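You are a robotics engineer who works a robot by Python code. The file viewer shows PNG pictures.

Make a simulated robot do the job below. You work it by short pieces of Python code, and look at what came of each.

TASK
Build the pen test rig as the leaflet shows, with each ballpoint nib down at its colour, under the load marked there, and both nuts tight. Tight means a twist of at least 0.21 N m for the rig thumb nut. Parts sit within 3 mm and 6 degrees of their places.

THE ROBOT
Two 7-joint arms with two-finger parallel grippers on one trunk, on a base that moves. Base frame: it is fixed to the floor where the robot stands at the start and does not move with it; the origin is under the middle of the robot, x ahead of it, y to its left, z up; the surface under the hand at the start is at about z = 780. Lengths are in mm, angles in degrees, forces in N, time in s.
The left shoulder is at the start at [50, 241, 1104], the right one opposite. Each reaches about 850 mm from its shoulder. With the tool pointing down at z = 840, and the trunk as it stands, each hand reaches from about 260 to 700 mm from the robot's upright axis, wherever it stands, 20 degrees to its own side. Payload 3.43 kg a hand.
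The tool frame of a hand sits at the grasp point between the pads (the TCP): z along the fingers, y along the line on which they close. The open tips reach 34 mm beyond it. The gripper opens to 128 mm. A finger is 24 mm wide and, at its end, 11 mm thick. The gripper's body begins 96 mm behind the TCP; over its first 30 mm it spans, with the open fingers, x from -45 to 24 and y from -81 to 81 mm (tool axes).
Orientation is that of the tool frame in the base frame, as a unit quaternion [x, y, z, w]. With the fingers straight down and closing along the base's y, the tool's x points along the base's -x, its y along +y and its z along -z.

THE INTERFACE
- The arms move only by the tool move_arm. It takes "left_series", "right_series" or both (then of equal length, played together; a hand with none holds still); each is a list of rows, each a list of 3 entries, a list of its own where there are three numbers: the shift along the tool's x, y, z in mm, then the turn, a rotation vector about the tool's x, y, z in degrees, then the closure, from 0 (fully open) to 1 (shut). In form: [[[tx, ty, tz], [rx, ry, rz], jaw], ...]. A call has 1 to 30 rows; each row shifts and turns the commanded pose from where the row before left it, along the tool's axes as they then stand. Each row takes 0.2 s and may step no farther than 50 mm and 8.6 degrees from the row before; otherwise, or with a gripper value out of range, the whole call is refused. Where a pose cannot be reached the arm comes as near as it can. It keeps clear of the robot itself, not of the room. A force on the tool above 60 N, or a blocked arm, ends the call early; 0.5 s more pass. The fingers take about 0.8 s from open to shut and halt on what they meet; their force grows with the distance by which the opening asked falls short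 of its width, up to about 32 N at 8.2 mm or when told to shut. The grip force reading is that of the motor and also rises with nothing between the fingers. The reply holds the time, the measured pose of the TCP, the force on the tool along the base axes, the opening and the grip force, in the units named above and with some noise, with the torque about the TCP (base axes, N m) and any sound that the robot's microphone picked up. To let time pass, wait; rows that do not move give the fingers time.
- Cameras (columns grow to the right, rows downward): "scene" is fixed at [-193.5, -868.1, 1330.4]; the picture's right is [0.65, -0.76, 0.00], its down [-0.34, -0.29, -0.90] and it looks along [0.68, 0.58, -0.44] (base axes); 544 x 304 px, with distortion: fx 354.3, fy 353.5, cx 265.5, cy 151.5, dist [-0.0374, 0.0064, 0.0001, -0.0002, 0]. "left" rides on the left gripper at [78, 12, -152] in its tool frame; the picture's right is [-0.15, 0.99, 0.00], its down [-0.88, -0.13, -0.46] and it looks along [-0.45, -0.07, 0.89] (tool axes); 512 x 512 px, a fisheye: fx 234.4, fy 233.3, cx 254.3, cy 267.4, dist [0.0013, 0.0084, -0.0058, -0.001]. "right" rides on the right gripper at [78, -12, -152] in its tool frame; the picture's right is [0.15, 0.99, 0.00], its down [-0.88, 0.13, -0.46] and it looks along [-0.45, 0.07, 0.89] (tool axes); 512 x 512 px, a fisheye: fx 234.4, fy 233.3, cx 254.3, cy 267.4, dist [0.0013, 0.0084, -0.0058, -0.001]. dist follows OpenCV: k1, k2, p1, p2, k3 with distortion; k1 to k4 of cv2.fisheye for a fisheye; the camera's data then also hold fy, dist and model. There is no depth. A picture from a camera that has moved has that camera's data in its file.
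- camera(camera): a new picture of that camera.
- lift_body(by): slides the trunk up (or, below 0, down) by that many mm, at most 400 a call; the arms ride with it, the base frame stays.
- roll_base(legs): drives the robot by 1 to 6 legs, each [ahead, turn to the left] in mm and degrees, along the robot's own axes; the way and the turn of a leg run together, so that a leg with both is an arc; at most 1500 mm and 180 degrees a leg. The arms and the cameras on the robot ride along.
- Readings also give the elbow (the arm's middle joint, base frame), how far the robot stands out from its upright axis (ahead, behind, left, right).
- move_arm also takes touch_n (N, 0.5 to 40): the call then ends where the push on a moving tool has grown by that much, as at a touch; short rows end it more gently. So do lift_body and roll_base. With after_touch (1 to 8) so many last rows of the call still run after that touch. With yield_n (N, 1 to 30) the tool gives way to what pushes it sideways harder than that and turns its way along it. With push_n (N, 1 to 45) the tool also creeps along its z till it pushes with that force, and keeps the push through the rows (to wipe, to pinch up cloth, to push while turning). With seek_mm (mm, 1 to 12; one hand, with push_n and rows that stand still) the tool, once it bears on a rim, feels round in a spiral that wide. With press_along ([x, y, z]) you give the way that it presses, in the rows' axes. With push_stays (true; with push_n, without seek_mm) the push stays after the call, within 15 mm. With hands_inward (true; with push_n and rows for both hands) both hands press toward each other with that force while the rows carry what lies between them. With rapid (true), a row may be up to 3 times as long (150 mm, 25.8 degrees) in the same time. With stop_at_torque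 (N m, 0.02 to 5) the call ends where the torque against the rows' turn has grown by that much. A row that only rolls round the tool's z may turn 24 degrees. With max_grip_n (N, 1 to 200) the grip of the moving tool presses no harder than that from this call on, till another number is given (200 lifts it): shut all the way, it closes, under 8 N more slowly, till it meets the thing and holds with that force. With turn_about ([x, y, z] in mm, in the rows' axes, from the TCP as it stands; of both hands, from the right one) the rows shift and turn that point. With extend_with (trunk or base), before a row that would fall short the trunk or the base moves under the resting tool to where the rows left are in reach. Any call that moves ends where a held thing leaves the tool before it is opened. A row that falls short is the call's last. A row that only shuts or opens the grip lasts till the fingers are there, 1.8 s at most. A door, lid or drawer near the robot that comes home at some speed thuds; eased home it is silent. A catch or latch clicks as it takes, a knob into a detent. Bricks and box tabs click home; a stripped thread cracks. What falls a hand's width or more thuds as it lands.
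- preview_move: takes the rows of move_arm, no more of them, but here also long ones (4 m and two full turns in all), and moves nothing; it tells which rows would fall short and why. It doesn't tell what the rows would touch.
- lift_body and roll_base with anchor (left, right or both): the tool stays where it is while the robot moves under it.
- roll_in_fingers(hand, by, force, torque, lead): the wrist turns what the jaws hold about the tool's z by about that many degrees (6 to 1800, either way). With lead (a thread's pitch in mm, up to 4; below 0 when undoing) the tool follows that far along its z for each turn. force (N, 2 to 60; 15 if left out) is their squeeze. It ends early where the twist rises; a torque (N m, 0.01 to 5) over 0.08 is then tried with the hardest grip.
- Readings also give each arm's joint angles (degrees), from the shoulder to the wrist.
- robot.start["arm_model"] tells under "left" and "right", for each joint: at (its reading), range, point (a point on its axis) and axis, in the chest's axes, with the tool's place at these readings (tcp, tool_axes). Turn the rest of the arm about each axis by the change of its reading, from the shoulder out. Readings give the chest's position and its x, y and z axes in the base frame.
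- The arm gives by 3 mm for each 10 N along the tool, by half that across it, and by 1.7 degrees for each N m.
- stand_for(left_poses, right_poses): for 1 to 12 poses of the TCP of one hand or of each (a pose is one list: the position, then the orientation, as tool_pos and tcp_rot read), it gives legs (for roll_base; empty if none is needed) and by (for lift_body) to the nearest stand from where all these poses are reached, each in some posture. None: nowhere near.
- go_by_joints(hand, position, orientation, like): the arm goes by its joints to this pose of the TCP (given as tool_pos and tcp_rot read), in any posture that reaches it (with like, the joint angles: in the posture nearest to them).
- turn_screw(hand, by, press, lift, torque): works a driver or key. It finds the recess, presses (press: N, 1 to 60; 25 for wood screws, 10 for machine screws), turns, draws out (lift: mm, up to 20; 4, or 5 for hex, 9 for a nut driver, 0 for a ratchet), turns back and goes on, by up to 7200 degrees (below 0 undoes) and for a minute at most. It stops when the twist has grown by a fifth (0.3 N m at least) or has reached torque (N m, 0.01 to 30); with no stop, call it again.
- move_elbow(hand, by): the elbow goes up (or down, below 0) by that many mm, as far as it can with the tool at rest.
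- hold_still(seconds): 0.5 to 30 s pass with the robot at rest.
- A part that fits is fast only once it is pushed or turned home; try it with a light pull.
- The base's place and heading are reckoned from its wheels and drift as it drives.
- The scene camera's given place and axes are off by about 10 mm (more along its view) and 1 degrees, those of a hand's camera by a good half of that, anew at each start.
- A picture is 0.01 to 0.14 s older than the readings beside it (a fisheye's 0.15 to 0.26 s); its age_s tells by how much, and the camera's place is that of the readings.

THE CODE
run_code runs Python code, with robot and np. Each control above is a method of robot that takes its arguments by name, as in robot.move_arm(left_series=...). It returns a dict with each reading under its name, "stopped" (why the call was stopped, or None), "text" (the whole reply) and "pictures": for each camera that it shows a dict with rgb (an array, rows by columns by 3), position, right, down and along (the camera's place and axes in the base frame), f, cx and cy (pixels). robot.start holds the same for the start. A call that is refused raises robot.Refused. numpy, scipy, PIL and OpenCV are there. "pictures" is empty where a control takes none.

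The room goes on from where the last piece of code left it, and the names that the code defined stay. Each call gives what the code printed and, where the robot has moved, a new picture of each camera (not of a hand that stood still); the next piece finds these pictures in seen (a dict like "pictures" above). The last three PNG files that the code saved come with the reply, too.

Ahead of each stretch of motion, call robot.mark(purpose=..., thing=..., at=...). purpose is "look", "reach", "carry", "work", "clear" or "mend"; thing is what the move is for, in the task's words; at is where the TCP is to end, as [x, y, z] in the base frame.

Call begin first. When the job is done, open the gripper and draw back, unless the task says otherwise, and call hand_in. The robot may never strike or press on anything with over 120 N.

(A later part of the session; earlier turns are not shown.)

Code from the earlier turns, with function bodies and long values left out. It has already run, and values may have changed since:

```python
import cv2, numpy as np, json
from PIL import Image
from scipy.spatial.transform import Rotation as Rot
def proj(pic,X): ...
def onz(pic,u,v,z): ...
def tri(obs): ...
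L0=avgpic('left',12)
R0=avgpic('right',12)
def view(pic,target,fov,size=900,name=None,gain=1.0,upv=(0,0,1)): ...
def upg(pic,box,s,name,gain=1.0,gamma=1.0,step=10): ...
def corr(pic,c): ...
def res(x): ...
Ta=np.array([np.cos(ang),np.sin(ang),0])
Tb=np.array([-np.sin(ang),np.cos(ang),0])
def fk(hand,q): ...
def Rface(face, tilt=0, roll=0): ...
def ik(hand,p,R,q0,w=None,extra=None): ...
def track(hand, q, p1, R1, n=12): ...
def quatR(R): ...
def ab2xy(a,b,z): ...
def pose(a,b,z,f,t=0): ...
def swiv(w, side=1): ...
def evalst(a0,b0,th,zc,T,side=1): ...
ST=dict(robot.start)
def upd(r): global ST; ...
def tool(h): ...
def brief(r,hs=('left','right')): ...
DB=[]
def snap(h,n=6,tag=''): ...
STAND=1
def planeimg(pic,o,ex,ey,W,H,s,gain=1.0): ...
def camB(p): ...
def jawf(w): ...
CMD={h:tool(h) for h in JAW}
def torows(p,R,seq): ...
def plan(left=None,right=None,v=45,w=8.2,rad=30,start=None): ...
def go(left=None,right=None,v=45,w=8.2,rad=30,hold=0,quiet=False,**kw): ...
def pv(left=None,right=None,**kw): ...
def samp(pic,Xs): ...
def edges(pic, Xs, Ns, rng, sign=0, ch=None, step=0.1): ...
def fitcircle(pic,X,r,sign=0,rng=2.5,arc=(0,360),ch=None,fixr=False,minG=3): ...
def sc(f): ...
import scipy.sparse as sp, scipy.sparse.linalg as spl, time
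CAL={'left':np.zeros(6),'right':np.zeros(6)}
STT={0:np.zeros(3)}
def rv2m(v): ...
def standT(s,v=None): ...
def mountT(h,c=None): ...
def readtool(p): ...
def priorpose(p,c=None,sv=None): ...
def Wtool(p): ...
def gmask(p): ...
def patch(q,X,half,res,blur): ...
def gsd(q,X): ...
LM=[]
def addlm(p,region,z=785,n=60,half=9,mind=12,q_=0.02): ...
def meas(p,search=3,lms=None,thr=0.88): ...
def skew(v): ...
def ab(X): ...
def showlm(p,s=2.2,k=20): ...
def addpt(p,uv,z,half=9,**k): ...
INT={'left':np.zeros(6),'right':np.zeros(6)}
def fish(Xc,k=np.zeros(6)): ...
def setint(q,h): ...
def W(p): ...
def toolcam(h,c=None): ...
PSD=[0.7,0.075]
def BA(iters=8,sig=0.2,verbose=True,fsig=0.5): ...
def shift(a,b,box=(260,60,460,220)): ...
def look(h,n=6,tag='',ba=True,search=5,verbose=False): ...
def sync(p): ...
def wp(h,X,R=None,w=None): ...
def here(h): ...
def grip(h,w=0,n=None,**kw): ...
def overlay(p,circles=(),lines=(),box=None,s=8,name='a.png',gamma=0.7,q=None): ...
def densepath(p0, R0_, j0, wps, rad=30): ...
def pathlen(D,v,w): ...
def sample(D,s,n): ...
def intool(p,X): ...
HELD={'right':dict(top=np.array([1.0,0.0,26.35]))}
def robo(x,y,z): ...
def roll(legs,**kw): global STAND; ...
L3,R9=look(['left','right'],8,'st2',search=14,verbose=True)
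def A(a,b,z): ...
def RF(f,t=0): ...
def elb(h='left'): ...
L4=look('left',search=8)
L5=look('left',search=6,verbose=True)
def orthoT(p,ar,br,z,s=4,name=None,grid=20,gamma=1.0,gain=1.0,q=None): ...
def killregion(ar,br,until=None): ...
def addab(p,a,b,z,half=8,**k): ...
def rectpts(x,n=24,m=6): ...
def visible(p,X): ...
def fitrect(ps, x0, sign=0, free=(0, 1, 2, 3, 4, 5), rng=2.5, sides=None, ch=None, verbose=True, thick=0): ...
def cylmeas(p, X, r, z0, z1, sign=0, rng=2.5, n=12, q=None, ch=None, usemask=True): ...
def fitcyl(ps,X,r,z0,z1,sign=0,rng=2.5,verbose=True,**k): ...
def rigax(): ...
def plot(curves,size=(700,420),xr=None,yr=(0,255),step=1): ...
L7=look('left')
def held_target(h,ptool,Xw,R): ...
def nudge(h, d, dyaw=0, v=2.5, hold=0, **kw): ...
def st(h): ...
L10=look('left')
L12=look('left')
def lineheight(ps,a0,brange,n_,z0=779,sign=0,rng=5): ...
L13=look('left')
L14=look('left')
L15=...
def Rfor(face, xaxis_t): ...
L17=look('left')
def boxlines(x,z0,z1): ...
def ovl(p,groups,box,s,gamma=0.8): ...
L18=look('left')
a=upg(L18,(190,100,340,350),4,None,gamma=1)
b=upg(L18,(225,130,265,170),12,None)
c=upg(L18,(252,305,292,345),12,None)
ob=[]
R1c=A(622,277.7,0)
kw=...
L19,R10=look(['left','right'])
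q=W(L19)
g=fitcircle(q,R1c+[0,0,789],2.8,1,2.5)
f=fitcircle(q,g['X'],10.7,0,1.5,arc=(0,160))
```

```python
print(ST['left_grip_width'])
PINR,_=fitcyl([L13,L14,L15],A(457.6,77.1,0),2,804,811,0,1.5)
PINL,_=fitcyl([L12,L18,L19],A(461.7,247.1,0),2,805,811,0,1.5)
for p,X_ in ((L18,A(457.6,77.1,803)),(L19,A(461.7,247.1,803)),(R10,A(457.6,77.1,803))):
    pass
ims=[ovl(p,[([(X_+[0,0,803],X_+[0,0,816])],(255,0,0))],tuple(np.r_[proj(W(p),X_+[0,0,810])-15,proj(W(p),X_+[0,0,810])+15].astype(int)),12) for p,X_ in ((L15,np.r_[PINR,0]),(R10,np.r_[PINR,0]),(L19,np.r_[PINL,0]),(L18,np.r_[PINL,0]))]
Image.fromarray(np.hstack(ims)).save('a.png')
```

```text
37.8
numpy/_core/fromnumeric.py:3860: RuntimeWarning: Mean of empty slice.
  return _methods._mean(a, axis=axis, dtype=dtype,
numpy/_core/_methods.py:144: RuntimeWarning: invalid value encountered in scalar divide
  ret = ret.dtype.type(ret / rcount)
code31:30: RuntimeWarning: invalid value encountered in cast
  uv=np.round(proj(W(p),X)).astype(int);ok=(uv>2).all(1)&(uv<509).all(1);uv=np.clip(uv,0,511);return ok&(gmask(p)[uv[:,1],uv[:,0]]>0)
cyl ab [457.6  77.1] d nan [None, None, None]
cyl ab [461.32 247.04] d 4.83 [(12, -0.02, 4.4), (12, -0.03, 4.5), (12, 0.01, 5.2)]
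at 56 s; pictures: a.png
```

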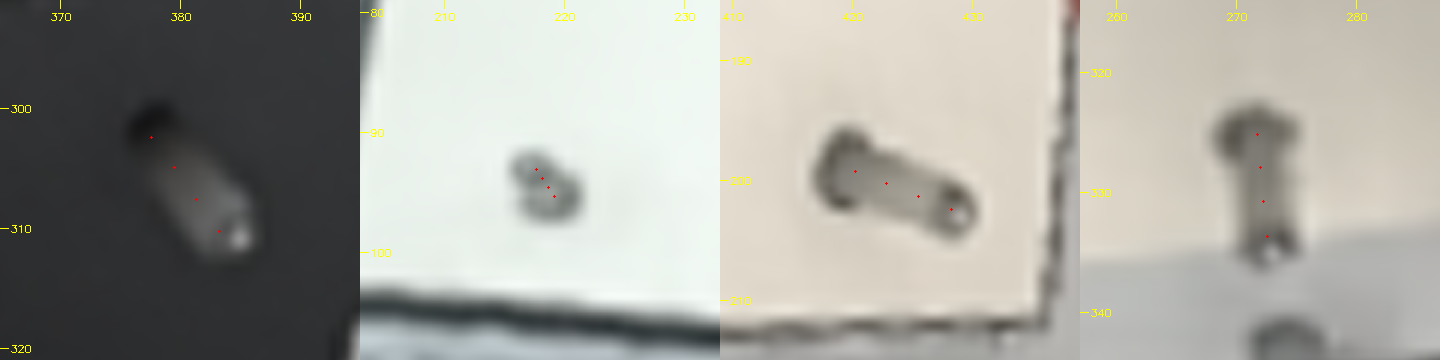

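```python
print(ab(onz(W(L12),245.3,146.8,814)),sc(fitcircle(W(L12),A(457.4,77.1,814),2.2,1,1.2)),ab(fitcircle(W(L12),A(457.4,77.1,814),2.2,1,1.2)['X']))
PINR=A(457.4,77.1,0);PINL=np.r_[PINL,0]
Rr=RF(-90);rtop=HELD['right']['top']
tg=PINR+[0,0,832]-Rr@rtop
robot.mark(purpose='carry',thing='clamp ring onto the right pin',at=list(PINR+[0,0,840]))
go(left=[wp('left',A(621.85,277.25,818.3),RF(90))],right=[wp('right',A(505,65,950)),wp('right',tg+[0,0,60],Rr),wp('right',tg)],rad=20)
L20,R11=look(['left','right']);sync(L20);sync(R11);st('left');st('right')
q=W(L20);g=fitcircle(q,A(621.85,277.25,789),3.2,1,2.5);print(sc(g),ab(g['X']),intool(L20,g['X']))
t,R=Wtool(R11);q=W(R11);g=fitcircle(q,t+R@rtop,3.2,1,1.5);f=fitcircle(q,t+R@rtop,10.7,0,1.5,arc=[(35,125),(215,305)],fixr=True);print(sc(g),ab(g['X']),sc(f),ab(f['X']),ab(t+R@rtop))
overlay(R11,[(f['X'],f['r']),(g['X'],g['r']),(PINR+[0,0,816],2),(PINR+[0,0,803],3.3)],s=14);
```

```text
[456.97251534  77.05755455 814.        ] X [463.53  -6.04 814.  ] d 4.99 rms 0.05 n 59 [457.14470491  76.93583586 814.        ]
left err [-1.63  1.23 -1.45] [-0.11 -0.02  0.03] rows 8
right err [-0.91 -2.54  0.31] [0.07 0.03 0.4 ] rows 8
t 57.8 stopped None | 
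 left pos [656.2, 169.5, 816.3] F [0.7, 0.2, 0.4] T [0.06, -0.02, -0.01] w 36.0 gf 0.1 q [82.0, 29.1, -99.3, 52.0, 92.5, -75.4, 94.5] el [370.8, 221.4, 1129.8]
 right pos [462.3, -7.4, 857.3] F [-0.6, 0.2, 0.0] T [-0.02, -0.03, -0.02] w 21.0 gf 9.7 q [92.6, -13.5, -107.6, 74.6, -82.5, 73.2, 15.0] el [473.3, -295.1, 1176.4]
 left joints allow a turn about the tool's z of: [260.0, -70.0] ; right joints allow a turn about the tool's z of: [160.0, -180.0] base [106.1, -196.2, 8.6] chest z 1171.4
pic 31 landmarks 6; pic 32 landmarks 25; pose-prior [-0.36 -0.37 -0.04] [-0.03 -0.03 -0.07]
pose-prior [-0.18  1.68 -0.07] [ 0.07 -0.01 -0.  ]
sync left tool ab [619.48 278.48 817.09] off [-1.    0.08 -0.65] [-0.18 -0.07 -0.07]
sync right tool ab [457.42  74.03 857.91] off [-0.59 -0.99  0.93] [0.02 0.01 0.33]
left z 816.3 meanF [0.1, 0.38, 0.01] T [0.01, 0.01, 0.01] w 38.7 gf 0.0 stopped None
right z 857.6 meanF [0.1, 0.02, -0.1] T [0.01, -0.02, 0.02] w 21.0 gf 9.4 stopped None
X [661.16 162.1  789.  ] d 6.60 rms 0.06 n 72 [621.52624005 277.70377196 789.        ] [ 0.77493714 -2.06580526 28.09216676]
X [463.44  -8.03 831.57] d 6.49 rms 0.11 n 72 [457.40516564  74.96184704 831.56509831] X [463.84  -7.75 831.57] d 21.40 rms 0.17 n 35 [457.7549705   75.31230834 831.56509831] [457.47066258  75.04478874 831.56509831]
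at 58 s; pictures: scene, right, left, a.png
```

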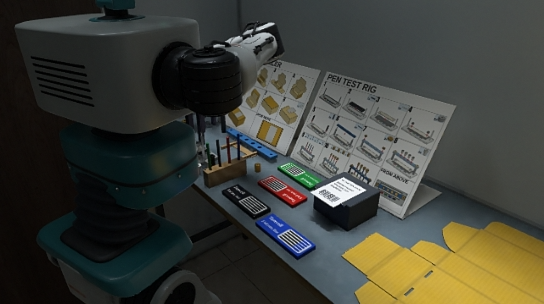

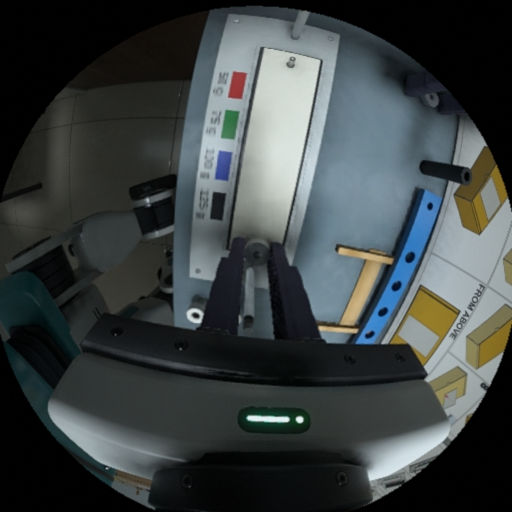

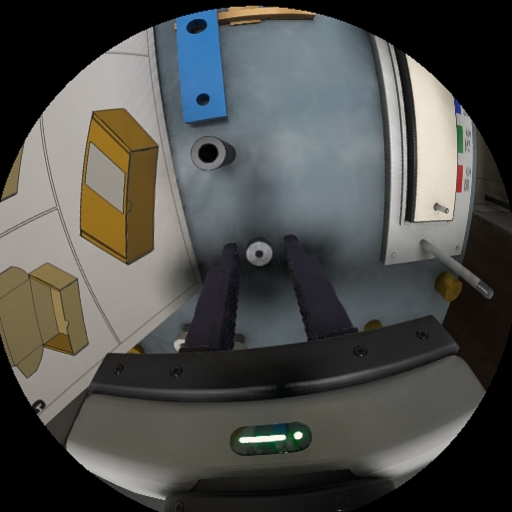

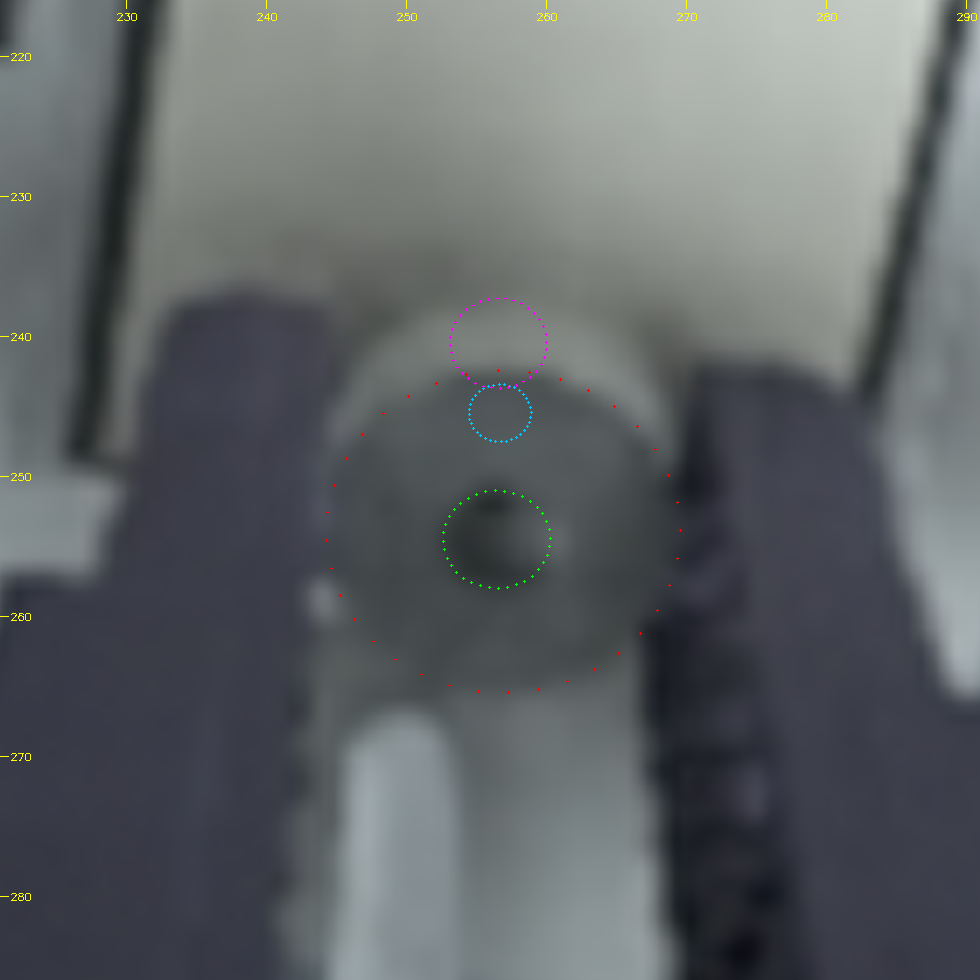

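```python
def rel(h,d,w=None,dyaw=0):
    Rs,ts=standT(STAND);return (CMD[h][0]+Rs.T@A(*d),rv2m([0,0,np.radians(dyaw)])@CMD[h][1],None if w is None else jawf(w))
robot.mark(purpose='work',thing='clamp ring down the right pin',at=list(PINR+[0,0,840.8]))
go(right=[rel('right',(-0.25,2.1,-2)),rel('right',(-0.25,2.1,-16.8))],left=[rel('left',(0,0,0),0)],v=3.5,rad=1,max_grip_n=10,quiet=True)
L21,R12=look(['left','right']);sync(L21);sync(R12);st('left');st('right')
t,R=Wtool(R12);q=W(R12);g=fitcircle(q,t+R@rtop,3.2,1,1.5);print(sc(g),ab(g['X']),ab(t+R@rtop))
a=overlay(R12,[(t+R@rtop,10.7),(PINR+[0,0,816],2)],s=14,name=None,box=(226,220,286,280))
q=W(L21);g=fitcircle(q,Wtool(L21)[0]*[1,1,0]+[0,0,789],3.2,1,2.5);f=fitcircle(q,g['X'],10.7,0,1.5,arc=[(35,125),(215,305)],fixr=True);print(sc(g),intool(L21,g['X']),sc(f),intool(L21,f['X']))
b=overlay(L21,[(f['X'],10.7),(g['X'],g['r'])],s=14,name=None,box=(231,222,291,282));Image.fromarray(np.hstack([a,b])).save('a.png')
```

```text
pic 33 landmarks 6; pic 34 landmarks 25; pose-prior [-0.3  -0.37 -0.15] [-0.02 -0.01 -0.06]
pose-prior [-0.3   1.27 -0.05] [ 0.06  0.03 -0.01]
sync left tool ab [619.27 278.5  816.99] off [-1.01  0.02 -0.76] [-0.17 -0.04 -0.06]
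sync right tool ab [456.98  76.47 842.1 ] off [-0.53 -0.75  1.91] [0.01 0.01 0.35]
left z 816.3 meanF [-0.07, 0.02, 0.39] T [0.04, 0.01, 0.03] w 20.9 gf 8.2 stopped None
right z 842.4 meanF [0.19, -0.15, -0.35] T [0.01, 0.01, -0.01] w 21.0 gf 9.9 stopped None
X [463.56  -5.88 815.75] d 7.19 rms 0.08 n 65 [457.13917782  77.10477375 815.74563766] [457.02131664  77.47957085 815.74563766]
X [658.88 162.58 789.  ] d 6.58 rms 0.07 n 72 [ 0.7325885   0.04861302 27.98746638] X [658.99 162.63 789.  ] d 21.40 rms 0.13 n 36 [ 0.66780654 -0.05710092 27.98737921]
at 61 s; pictures: scene, right, left, a.png
```

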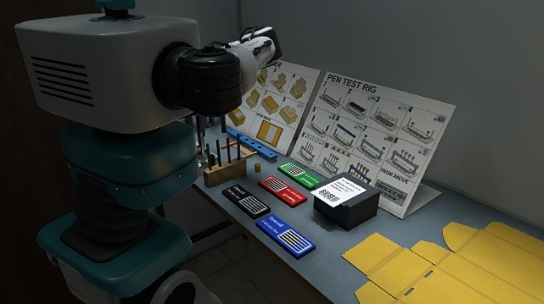

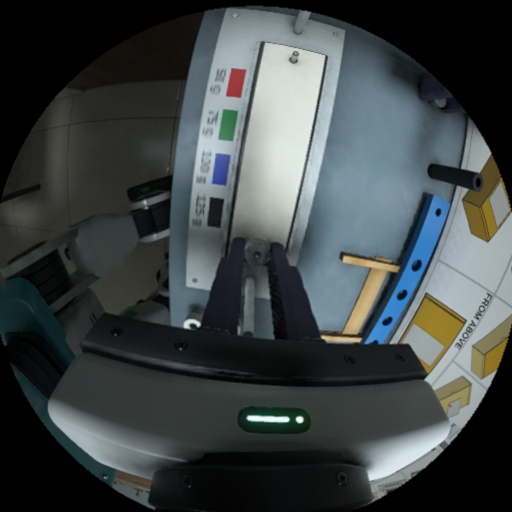

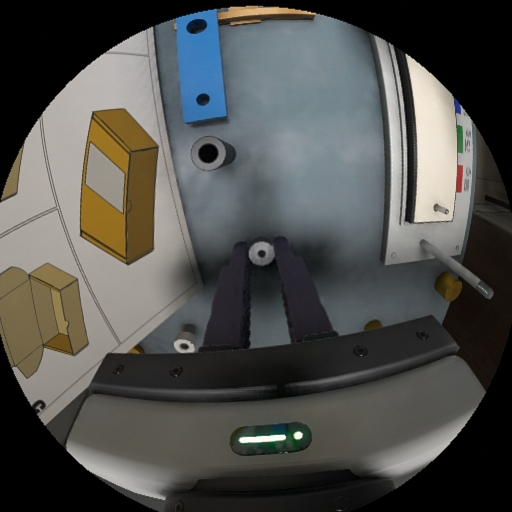

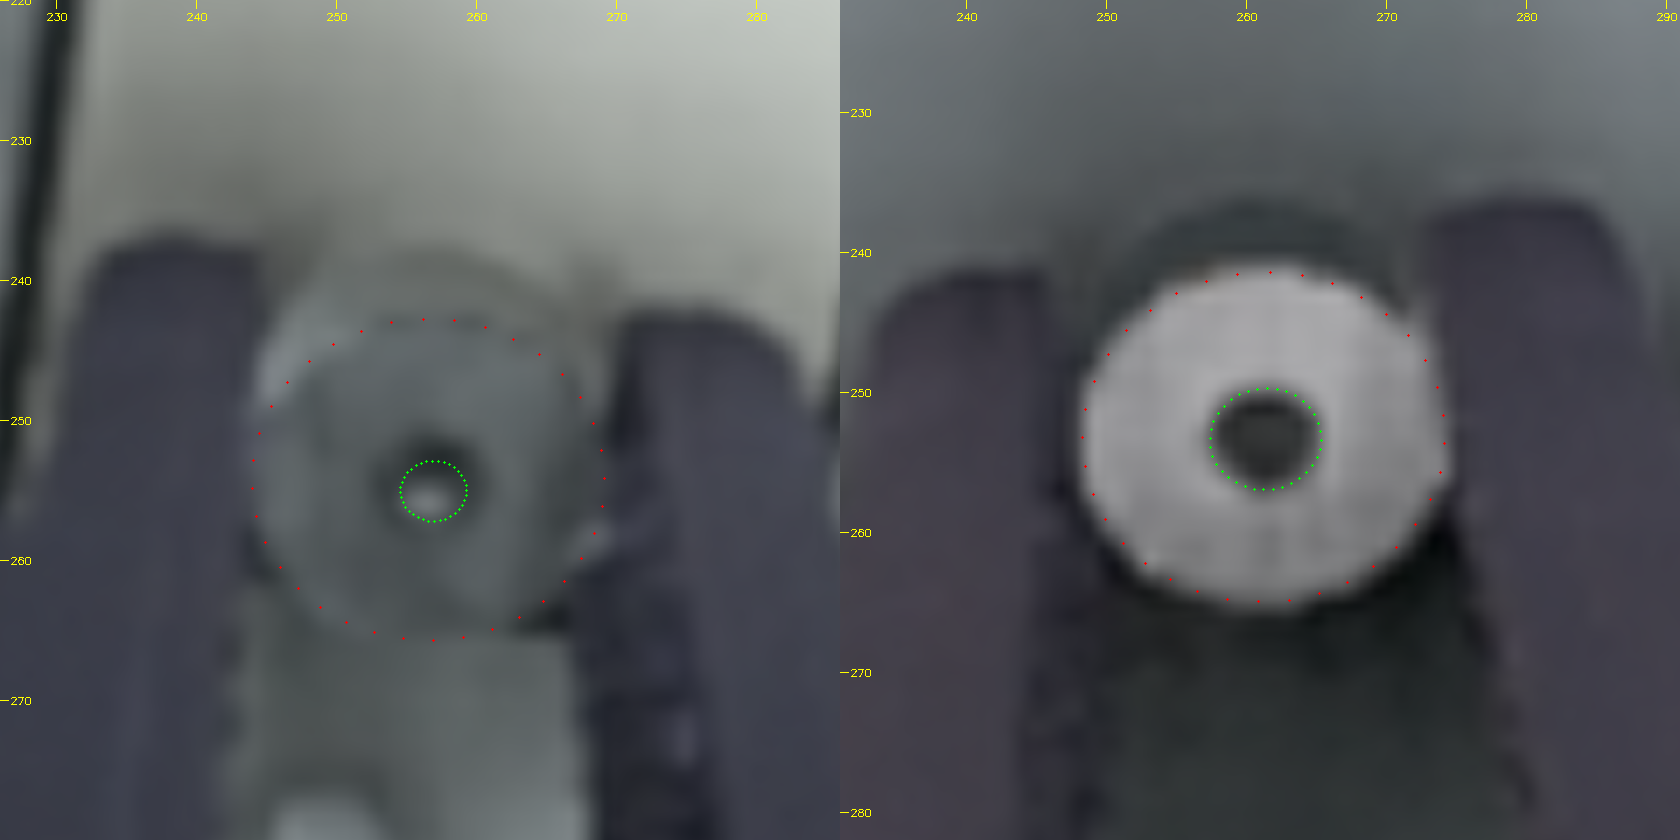

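```python
HELD['left']=dict(top=np.array([0.7,0.0,28.0]))
def tricirc(ps,X,r,sign=0,rng=2.5,arc=(0,360),it=2,**k):
    X=np.array(X,float)
    for i in range(it):
        fs=[(W(p),fitcircle(W(p),X,r,sign,rng,arc,**k)) for p in ps];fs=[(q,f) for q,f in fs if f]
        X,e=tri([(q,*f['uv']) for q,f in fs]);r=np.median([f['r'] for q,f in fs])
    print('circle ab',ab(X).round(2),'d',[round(2*f['r'],2) for q,f in fs],'res',np.array(e).tolist());return X,r
SPRc,_=fitcyl([L0,L13,L15,R10,R0],A(431,-64,0),8,785,835,1,3)
SPRt,_=tricirc([L0,L13,L15,R10,R0],np.r_[SPRc,845],4.7,1,2.5)
SPLc,_=fitcyl([L4,L5,L7,L10,R11],A(634,193,0),8,785,815,1,3)
SPLt,_=tricirc([L4,L5,L7,L10,L19,L20],np.r_[SPLc,845],4.7,1,2.5)
SR,_=fitcyl([L13,L15,L10,L18,L4,L5,R10],A(457,37.2,0),4,795,850,0,1.5);SL,_=fitcyl([L4,L5,L7,L19,L20,L0,L3],A(462.2,287.6,0),4,795,850,0,1.5)
SR=np.r_[SR,0];SL=np.r_[SL,0]
def ticks(p,X,zs,r,s=14,half=22,gamma=0.8):
    q=W(p);c=proj(q,X+[0,0,np.mean(zs)]).astype(int);return overlay(p,[(X+[0,0,z],r) for z in zs],box=(c[0]-half,c[1]-half,c[0]+half,c[1]+half),s=s,name=None,gamma=gamma)
Image.fromarray(np.hstack([ticks(L10,SR,(864,877),4,12),ticks(L19,SL,(864,877),4,12),ticks(L13,SR,(864,877),4,12)])).save('a.png')
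```

```text
cyl ab [429.61 -62.05] d 17.42 [(12, 0.18, 16.9), (12, 0.12, 17.7), (12, -0.03, 17.7), (12, -0.03, 17.3), (12, 0.1, 16.8)]
circle ab [429.99 -61.31 849.62] d [np.float64(8.82), np.float64(9.57), np.float64(9.67), np.float64(8.83), np.float64(13.16)] res [[-0.1, 0.1], [0.3, 1.1], [0.2, 0.9], [0.1, -0.4], [-0.9, -0.3]]
cyl ab [636.53 193.7 ] d 17.57 [(12, -0.15, 17.3), (12, -0.05, 17.8), (12, 0.01, 17.8), (12, 0.01, 17.5), (12, 0.02, 17.5)]
circle ab [635.84 193.59 848.17] d [np.float64(8.85), np.float64(9.32), np.float64(9.46), np.float64(8.54), np.float64(9.99), np.float64(10.02)] res [[-0.0, 0.0], [0.0, 0.0], [0.2, -0.1], [0.0, 0.1], [-0.1, 0.1], [0.0, -0.3]]
cyl ab [456.05  36.97] d 7.96 [(12, -0.03, 8.0), (12, -0.08, 8.0), (12, -0.01, 8.0), (12, -0.03, 8.0), (12, 0.06, 7.8), (7, 0.07, 8.0), (12, 0.04, 7.8)]
cyl ab [461.53 287.19] d 7.91 [(11, -0.02, 8.0), None, None, (12, 0.21, 7.8), (12, -0.05, 7.8), (12, 0.03, 8.2), (11, -0.14, 7.7)]
at 61 s; pictures: a.png
```

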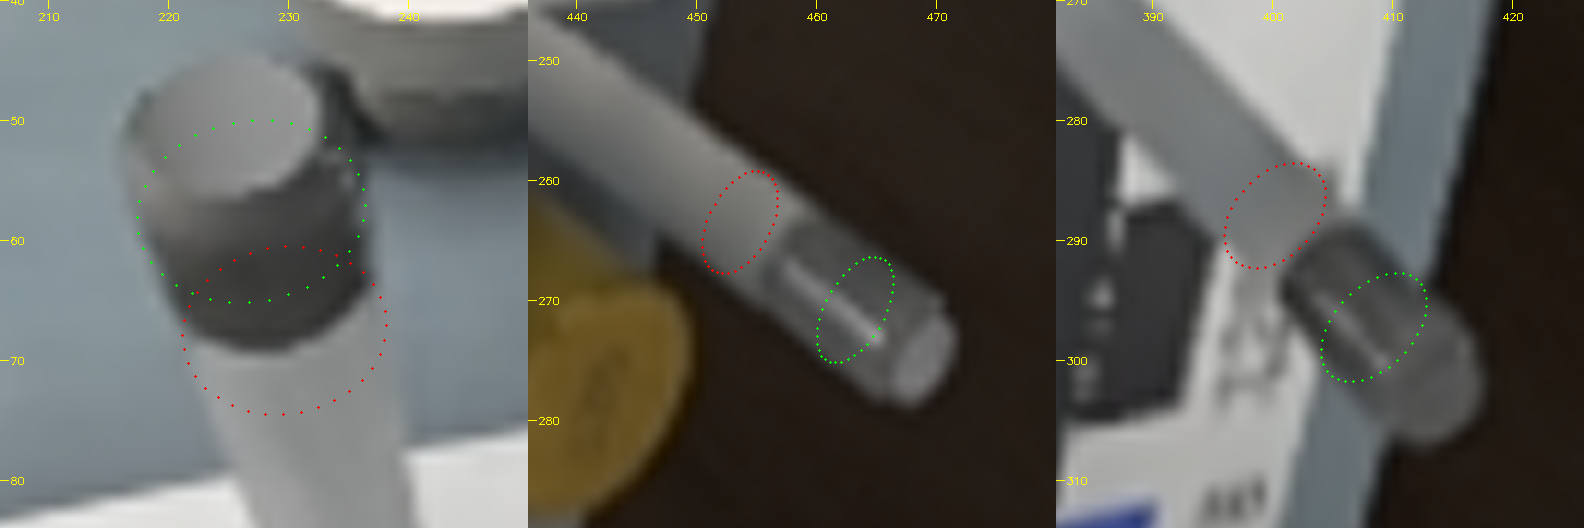

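```python
# pin the well-seen rig features so that the picture frame stops drifting
import re
for l in LM:
    if len(l['obs'])>=12 and not l.get('dead') and ab(l['X'])[0]<500 and ab(l['X'])[1]>15: l['pin']=l['X'].copy()
print(sum('pin' in l for l in LM))
def BA(iters=8,sig=0.2,verbose=True,fsig=0.5):
    ps=[p for p in DB if p['hand']!='scene'];pi={p['id']:i for i,p in enumerate(ps)};HS=('left','right')
    for p in ps: p.setdefault('pose',priorpose(p))
    ls=[l for l in LM if len(l['obs'])>=2 and not l.get('dead')];sts=sorted(STT)
    I=np.array([pi[k] for l in ls for k in l['obs']]);J=np.array([j for j,l in enumerate(ls) for k in l['obs']]);UV=np.array([v for l in ls for v in l['obs'].values()])
    oC=6*len(ps);oS=oC+12;oL=oS+3*len(sts);N=oL+3*len(ls)
    for it in range(iters):
        c=np.array([p['pose'][0] for p in ps]);B=np.array([p['pose'][1] for p in ps]);X_=np.array([l['X'] for l in ls])
        Xc=np.einsum('nji,nj->ni',B[I],X_[J]-c[I]);u0=fish(Xc);r=u0-UV
        Jp=np.stack([(fish(Xc+1e-3*e)-u0)/1e-3 for e in np.eye(3)],-1)
        JX=Jp@B[I].transpose(0,2,1);Jr=Jp@skew(Xc);e=np.linalg.norm(r,axis=1)
        k=np.full(len(I),1.5*sig)
        if iters>5: k[I>=len(ps)-2]=max(1.5*sig,4.0*0.5**it)
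        w=1/sig/np.sqrt(1+(e/k)**2)
        blk=np.concatenate([-JX,Jr,JX],2)*w[:,None,None];cols=np.concatenate([6*I[:,None]+np.arange(6),oL+3*J[:,None]+np.arange(3)],1)
        A_=sp.csr_matrix((blk.ravel(),(np.repeat(np.arange(2*len(I)),9),np.repeat(cols,2,0).ravel())),shape=(2*len(I),N))
        H=(A_.T@A_).toarray();g=A_.T@(r*w[:,None]).ravel()
        def add(idx,Jm,rr): H[np.ix_(idx,idx)]+=Jm.T@Jm;g[idx]+=Jm.T@rr
        pr=[]
        for i,p in enumerate(ps):
            hi=HS.index(p['hand']);si=sts.index(p['stand'])
            def f(d):
                c0,B0=priorpose(p,CAL[p['hand']]+d[6:12],STT[p['stand']]+d[12:])
                return np.r_[p['pose'][0]+d[:3]-c0,np.degrees(Rot.from_matrix(p['pose'][1]@rv2m(d[3:6])@B0.T).as_rotvec())]
            r0=f(np.zeros(15));pr.append(r0);wt=1/np.repeat(PSD,3)/p.get('loose',1)
            if 'Jp2' not in p: p['Jp2']=np.stack([(f(1e-5*e_)-r0)/1e-5 for e_ in np.eye(15)],1)
            add(np.r_[6*i+np.arange(6),oC+6*hi+np.arange(6),oS+3*si+np.arange(3)],p['Jp2']*wt[:,None],r0*wt)
        for hi,h in enumerate(HS):
            wt=np.array([50,50,50,5,5,5.]);add(oC+6*hi+np.arange(6),np.diag(wt),wt*(CAL[h]-CAL0[h]))
        for si,s in enumerate(sts):
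            wt=np.array([.03,.03,.2]);add(oS+3*si+np.arange(3),np.diag(wt),wt*STT[s])
        li=np.arange(oL,N);H[li,li]+=1/25.**2
        for j,l in enumerate(ls):
            if 'pin' in l: add(oL+3*j+np.arange(3),np.eye(3)*15,15*(l['X']-l['pin']))
        d=-np.linalg.solve(H,g)
        for i,p in enumerate(ps): p['pose']=(p['pose'][0]+d[6*i:6*i+3],p['pose'][1]@rv2m(d[6*i+3:6*i+6]))
        for hi,h in enumerate(HS): CAL[h]=CAL[h]+d[oC+6*hi:oC+6*hi+6]
        for si,s in enumerate(sts): STT[s]=STT[s]+d[oS+3*si:oS+3*si+3]
        for j,l in enumerate(ls): l['X']=l['X']+d[oL+3*j:oL+3*j+3]
    for j,l in enumerate(ls): l['e']=float(np.median(e[J==j]))
    if verbose:
        print('obs',len(I),'lms',len(ls),'med err %.3f'%np.median(e),'>0.6: %d'%(e>.6).sum(),{h:CAL[h].round(2) for h in CAL},{s:v.round(2) for s,v in STT.items()})
CAL0={h:CAL[h].copy() for h in CAL}
for h in INT: INT[h]=np.zeros(6)
BA(3);sync(L21);sync(R12)
PINL,_=fitcyl([L12,L18,L19,L20],PINL,2.2,805,811,0,1.5);PINL=np.r_[PINL,0]
q=W(L21);g=fitcircle(q,Wtool(L21)[0]*[1,1,0]+[0,0,789],3.2,1,2.5);ltop=intool(L21,g['X']);print(ltop)
go(right=[rel('right',(0,0,-1.6))],quiet=True)
robot.mark(purpose='clear',thing='clamp ring on the right pin',at=list(PINR+[0,0,925]))
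grip('right',36)
Rl=RF(90);tg=PINL+[0,0,832]-Rl@ltop
robot.mark(purpose='carry',thing='second clamp ring onto the left pin; right hand to the spacer',at=list(tg))
go(left=[wp('left',A(619,277,872)),wp('left',A(540,247,905)),wp('left',tg+[0,0,42],Rl),wp('left',tg)],
   right=[wp('right',A(457,76,932)),wp('right',np.r_[SPRc,935]),wp('right',np.r_[SPRc,893])],rad=20);elb()
L22,R13=look(['left','right']);sync(L22);sync(R13)
t,R=Wtool(L22);q=W(L22);g=fitcircle(q,t+R@ltop,3.2,1,1.5);print('ring',sc(g),ab(g['X']),ab(t+R@ltop),'pin',ab(PINL))
q=W(R13);f=fitcircle(q,np.r_[SPRc,848.7],4.8,1,2.5);print('spacer',sc(f),ab(f['X']))
Image.fromarray(np.hstack([overlay(L22,[(g['X'],10.7),(g['X'],g['r']),(PINL+[0,0,816],2)],s=12,name=None,box=(231,222,291,282)),overlay(R13,[(f['X'],f['r']),(f['X'],8.9),(f['X']-[0,0,70],8.9)],s=12,name=None,box=(226,205,286,265))])).save('a.png')
upg(R13,(200,60,320,180),7,'b.png');
```

```text
21
obs 1039 lms 126 med err 0.106 >0.6: 29 {'left': array([-7.2 , -1.24,  2.46, -0.06,  0.33,  0.17]), 'right': array([-0.46, -0.99, -4.16,  0.19, -0.17,  0.13])} {0: array([ 0.36, -0.13,  0.02]), 1: array([-0.1 ,  2.25, -0.45]), 2: array([ 0.66,  1.68, -0.57])}
sync left tool ab [619.26 278.66 816.94] off [-1.03  0.04 -0.81] [-0.17 -0.04 -0.06]
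sync right tool ab [457.14  76.27 842.12] off [-0.51 -1.02  1.93] [-0.01  0.01  0.35]
cyl ab [460.79 246.96] d 4.85 [(12, -0.03, 4.2), (12, -0.02, 4.7), (12, 0.05, 5.3), (12, -0.05, 4.9)]
[ 0.94910608  0.07126413 27.94023306]
t 61.8 stopped None | 
 right pos [461.3, -3.3, 839.1] F [-0.5, 0.1, 0.3] T [0.02, 0.01, 0.0] w 36.1 gf 0.1 q [90.6, -14.6, -109.1, 72.8, -83.6, 72.0, 14.7] el [466.7, -287.3, 1168.0]
 right joints allow a turn about the tool's z of: [150.0, -180.0] base [106.1, -196.2, 8.6] chest z 1171.3
left err [-1.11  2.36 -0.55] [-0.26 -0.12  0.34] rows 7
right err [-0.71 -0.97  2.83] [-0.17 -0.03  0.32] rows 7
t 63.7 stopped None | 
 left pos [495.4, 167.1, 860.2] F [0.0, 0.1, 0.3] T [-0.02, -0.03, 0.02] w 20.9 gf 8.3 q [87.8, 59.5, -100.3, 104.9, 85.7, -78.5, 117.8] el [251.1, 326.1, 1156.5]
 right pos [412.1, -135.4, 893.9] F [-0.4, -0.2, 0.0] T [0.02, -0.02, 0.0] w 36.1 gf 0.1 q [100.5, 8.4, -106.3, 113.0, -85.9, 72.7, 30.9] el [495.3, -410.3, 1218.5]
 left joints allow a turn about the tool's z of: [290.0, -50.0] ; right joints allow a turn about the tool's z of: [140.0, -200.0] base [106.1, -196.2, 8.6] chest z 1168.5
elbow ab [ 193.  366. 1156.]
pic 35 landmarks 24; pic 36 landmarks 20; pose-prior [-0.16 -0.44  0.25] [-0.   -0.03 -0.  ]
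pose-prior [1.   0.03 0.52] [ 0.   -0.05 -0.01]
sync left tool ab [460.7  248.87 860.41] off [-1.02  1.02 -0.34] [-0.19 -0.12  0.31]
sync right tool ab [428.79 -62.55 893.74] off [-1.51 -1.32  2.68] [-0.18 -0.04  0.36]
ring X [497.65 161.6  832.47] d 6.84 rms 0.09 n 72 [460.73062681 247.97820522 832.46584237] [460.67637145 247.91628794 832.46584237] pin [460.78552035 246.96111771   0.        ]
spacer X [ 411.72 -138.04  848.7 ] d 9.37 rms 0.10 n 72 [429.76737477 -62.20332266 848.7       ]
at 64 s; pictures: scene, right, left, a.png, b.png
```

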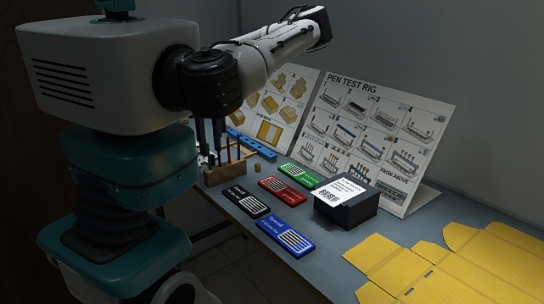

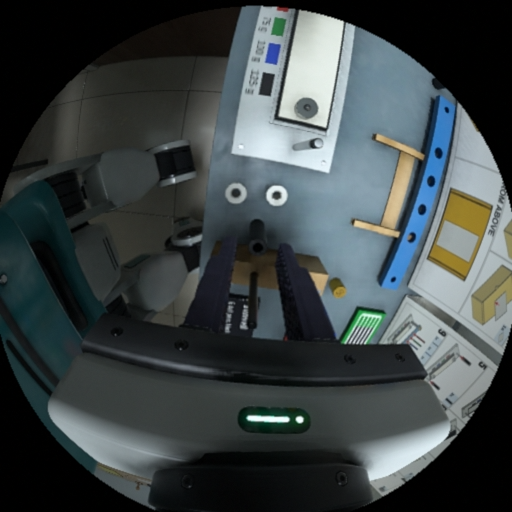

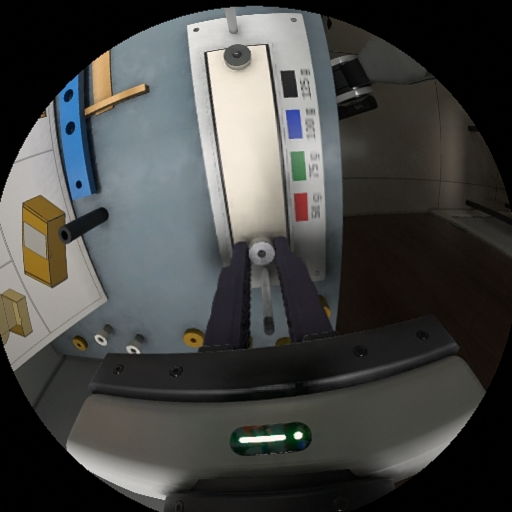

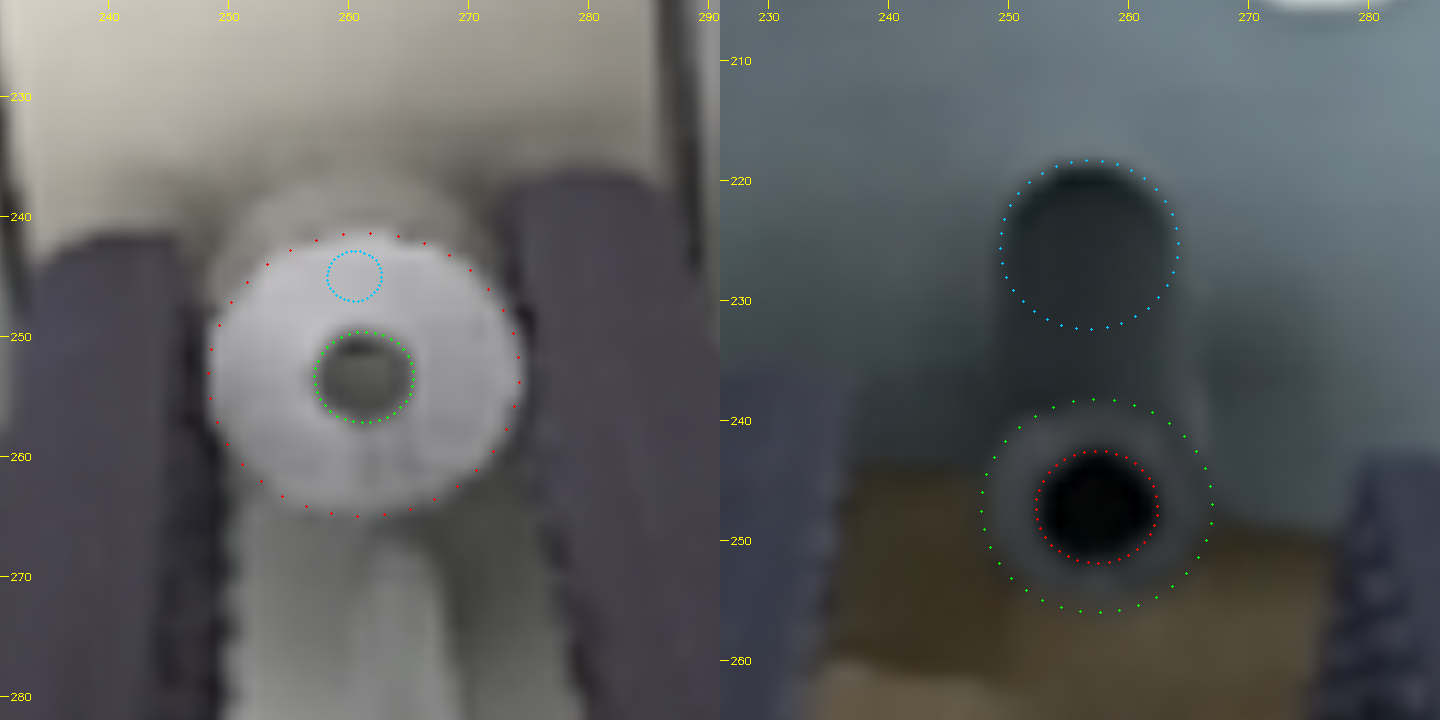

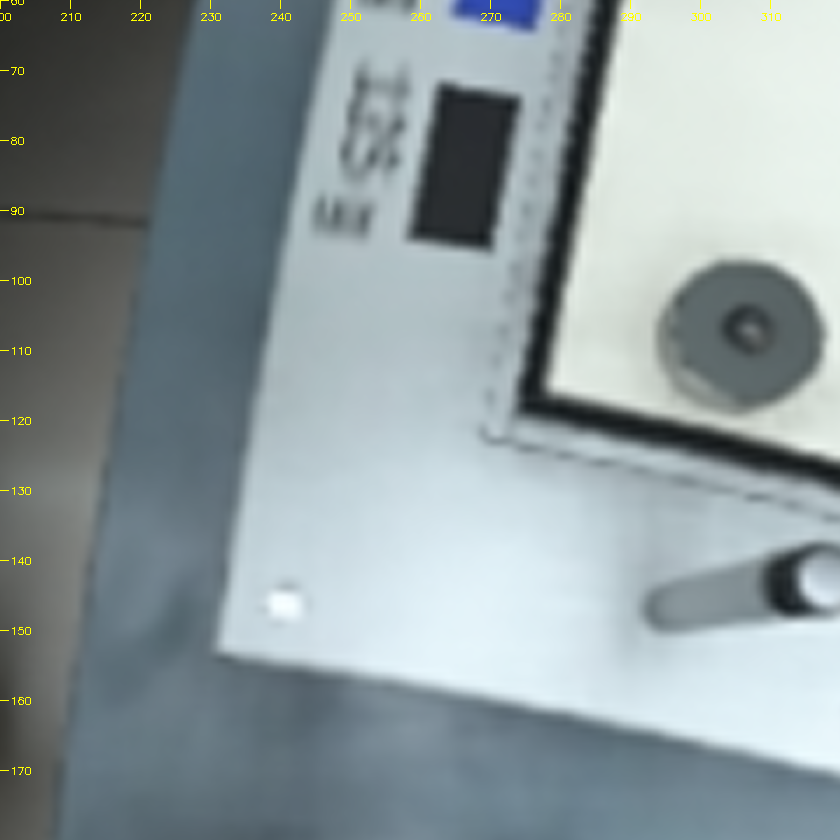

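```python
print('tool z at the two fingertip contacts',Wtool(L17)[0][2],Wtool(L10)[0][2],'patch z',np.mean([l['X'][2] for l in LM if 'pin' in l]))
robot.mark(purpose='work',thing='second clamp ring down the left pin',at=list(PINL+[0,0,841.8]))
go(left=[rel('left',(0.08,-1.0,-2)),rel('left',(0.08,-1.0,-18.7))],right=[wp('right',A(429.75,-62.2,861),RF(-90))],v=7,rad=1,quiet=True)
L23,R14=look(['left','right']);sync(L23);sync(R14);st('left');st('right')
t,R=Wtool(L23);q=W(L23);print('ring',ab(t+R@ltop))
q=W(R14);f=fitcircle(q,A(429.75,-62.2,848.7),4.8,1,2.5);print('spacer',sc(f),ab(f['X']),intool(R14,f['X']))
Image.fromarray(np.hstack([overlay(L23,[(t+R@ltop,10.7),(PINL+[0,0,816],2)],s=12,name=None,box=(231,222,291,282)),overlay(R14,[(f['X'],f['r']),(f['X'],8.9),(f['X']-[0,0,70],8.9)],s=12,name=None,box=(226,222,286,282))])).save('a.png')
```

```text
tool z at the two fingertip contacts 838.2049115755407 830.2156124165523 patch z 790.6875870246714
pic 37 landmarks 25; pic 38 landmarks 15; pose-prior [0.2  0.2  0.18] [ 0.03 -0.06 -0.01]
pose-prior [-0.34  0.62  0.44] [ 0.05 -0.01  0.04]
sync left tool ab [461.24 246.96 842.66] off [-0.73 -0.02  0.61] [ 0.09 -0.16  0.33]
sync right tool ab [431.26 -61.8  859.59] off [ 0.05 -1.25  1.27] [-0.01  0.15 -0.03]
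left z 842.2 meanF [-0.34, 3.98, 3.31] T [0.09, 0.04, -0.01] w 20.9 gf 8.0 stopped None
right z 859.5 meanF [0.15, -0.1, -0.14] T [0.0, 0.01, 0.0] w 36.1 gf 0.0 stopped None
ring [461.20748422 246.14183437 814.71293048]
spacer X [ 411.8  -137.31  848.7 ] d 9.03 rms 0.17 n 71 [429.71847846 -61.46422269 848.7       ] [ 0.29710045 -1.49791562 10.89634539]
at 66 s; pictures: scene, right, left, a.png
```

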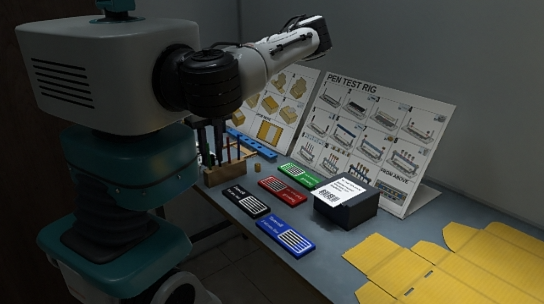

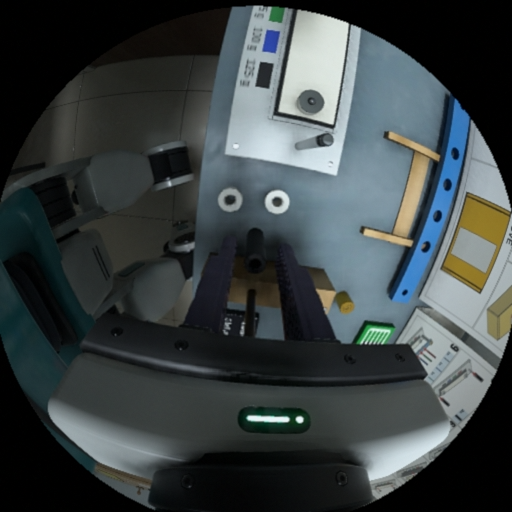

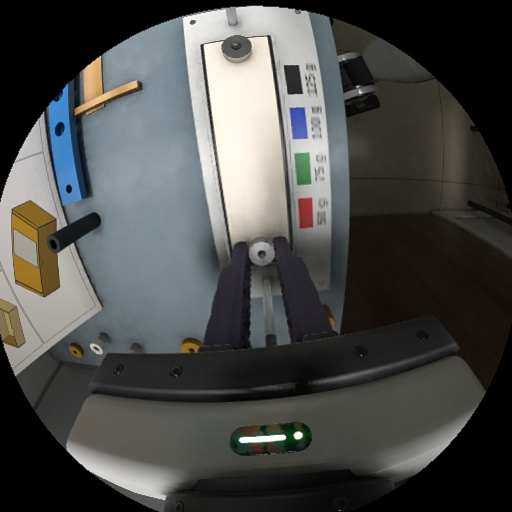

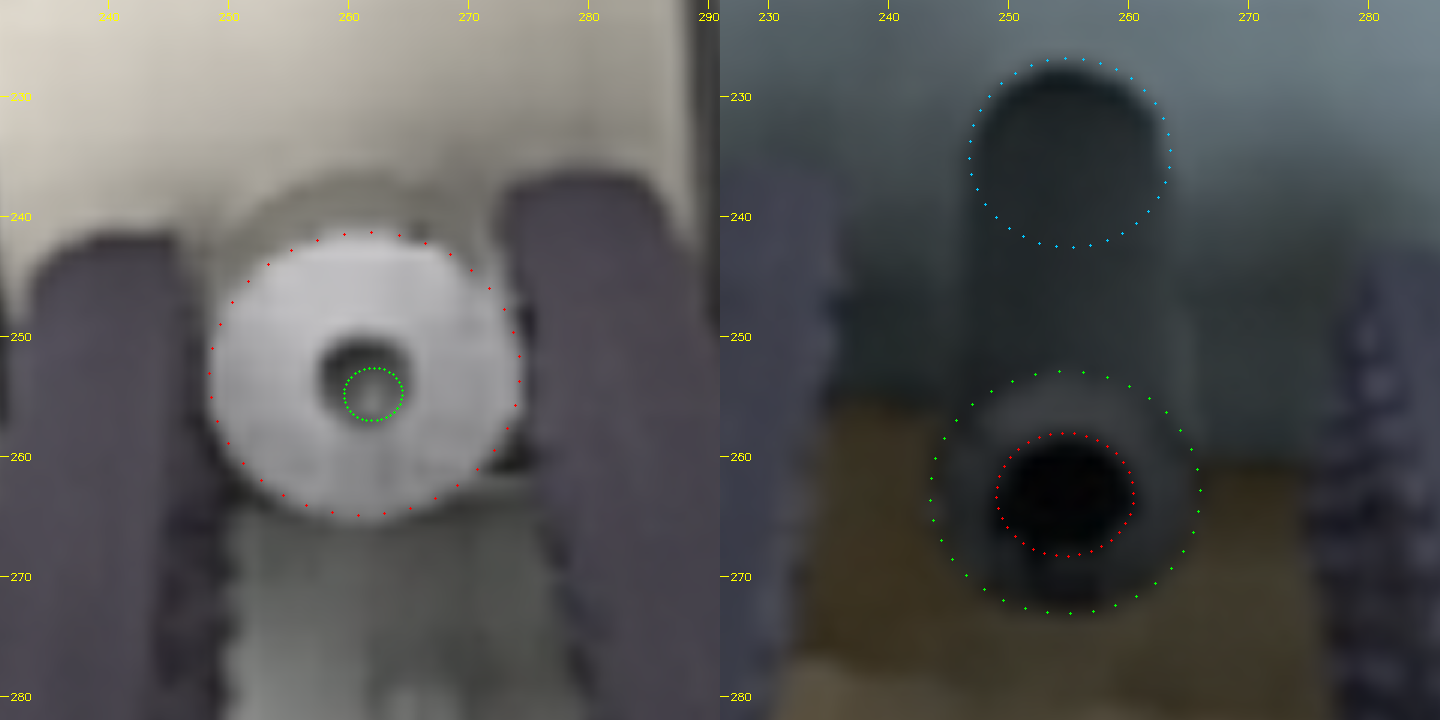

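```python
go(left=[rel('left',(0,0.6,0.8),36)],right=[rel('right',(0,0,0),0)],quiet=True,max_grip_n=12)
L24,R15=look(['left','right']);sync(L24);sync(R15);st('left');st('right')
BS=fitrect([L3,L4,L5,L13,R10,R13,L22],[447,162.3,1.26,290,110,790],-1)
SPLt,_=tricirc([L4,L5,L7,L10,L19,L20,L22],np.r_[SPLc,849],4.7,1,2)
SPRt,_=tricirc([L0,L13,L15,R10,R13,R14],np.r_[SPRc,849],4.7,1,2)
SR,_=fitcyl([L13,L15,L10,L18,L4,L5,R10,R13,R14],SR,4,795,850,0,1.5);SL,_=fitcyl([L4,L19,L20,L0,L3,L22,L23],SL,4,795,850,0,1.5);SR=np.r_[SR,0];SL=np.r_[SL,0]
print('stud top',ab(tri([(W(L10),225.5,50.3),(W(L13),413,302.5)])[0]))
Image.fromarray(np.hstack([ticks(L10,SR,(872,885),3.2,12),ticks(L19,SL,(872,885),3.2,12),ticks(L13,SR,(872,885),3.2,12)])).save('a.png')
q=W(R15);f=fitcircle(q,np.r_[SPRt[:2],SPRt[2]],4.8,1,2.5);print('spacer',sc(f),ab(f['X']),intool(R15,f['X']))
m=cylmeas(R15,f['X'],8.8,785,815,1,1.5,usemask=False);print(m[2].round(2),m[3].round(2))
overlay(R15,[(f['X'],f['r']),(f['X'],8.9),(f['X']-[0,0,70],8.9)],s=14,name='b.png',box=(226,222,286,282));
```

```text
pic 39 landmarks 23; pic 40 landmarks 16; pose-prior [-0.09 -0.28  0.34] [-0.   -0.01  0.01]
pose-prior [-0.29  0.38  0.27] [ 0.05 -0.    0.06]
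sync left tool ab [461.21 246.77 841.95] off [-0.84 -0.81 -0.9 ] [-0.34 -0.1   0.33]
sync right tool ab [431.39 -61.89 859.59] off [ 0.17 -1.36  1.26] [ 0.03  0.1  -0.02]
left z 840.6 meanF [0.19, 0.04, 0.02] T [0.01, -0.03, 0.02] w 36.2 gf 0.1 stopped None
right z 859.7 meanF [0.07, -0.2, -0.03] T [-0.01, 0.03, -0.01] w 17.6 gf 9.8 stopped None
rect a,b,th,L,W,z [447.07 162.07   1.26 289.07 109.43 789.81] res [[0.09, -0.15, 0.51, -0.08], [-0.14, 0.01, -0.22, 0.06], [0.05, 0.05, -0.33, -0.42], [None, 0.47, None, 0.15], [0.01, -0.03, None, -0.09], [-0.02, -0.01, None, 0.06], [0.02, -0.04, 0.68, None]]
circle ab [635.88 193.82 847.91] d [np.float64(8.85), np.float64(9.33), np.float64(9.46), np.float64(8.54), np.float64(10.0), np.float64(10.04), np.float64(9.11)] res [[0.0, 0.1], [0.0, 0.1], [0.2, -0.1], [0.0, 0.1], [-0.2, 0.2], [0.0, -0.2], [-0.1, -0.3]]
circle ab [429.8  -61.83 848.97] d [np.float64(8.84), np.float64(9.62), np.float64(9.73), np.float64(8.84), np.float64(9.36), np.float64(9.01)] res [[-0.1, -0.0], [-0.1, 0.2], [-0.3, -0.1], [-0.1, -0.1], [0.0, -0.3], [-0.0, 0.6]]
cyl ab [456.11  36.79] d 7.95 [(12, -0.14, 8.1), (12, -0.2, 8.0), (12, -0.05, 8.0), (12, -0.07, 8.0), (12, -0.03, 7.9), (7, -0.09, 8.0), (12, -0.09, 7.8), (12, -0.2, 7.9), (12, -0.11, 7.8)]
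cyl ab [461.53 287.23] d 7.90 [(11, 0.02, 8.0), (12, 0.21, 7.8), (12, -0.05, 7.8), (12, 0.03, 8.2), (11, -0.11, 7.7), (11, 0.03, 7.8), (12, -0.02, 8.1)]
stud top [456.07327971  36.76948151 883.90301908]
spacer X [ 413.05 -138.04  848.97] d 10.28 rms 0.17 n 61 [431.07857884 -61.96559643 848.97063271] [-0.11517688 -0.27404072 10.6181608 ]
[-0.55 -0.47 -0.31 -0.49 -0.49 -0.38 -0.17] [8.47 8.27 8.06 8.21 8.13 7.96 7.7 ]
at 68 s; pictures: scene, right, left, a.png, b.png
```

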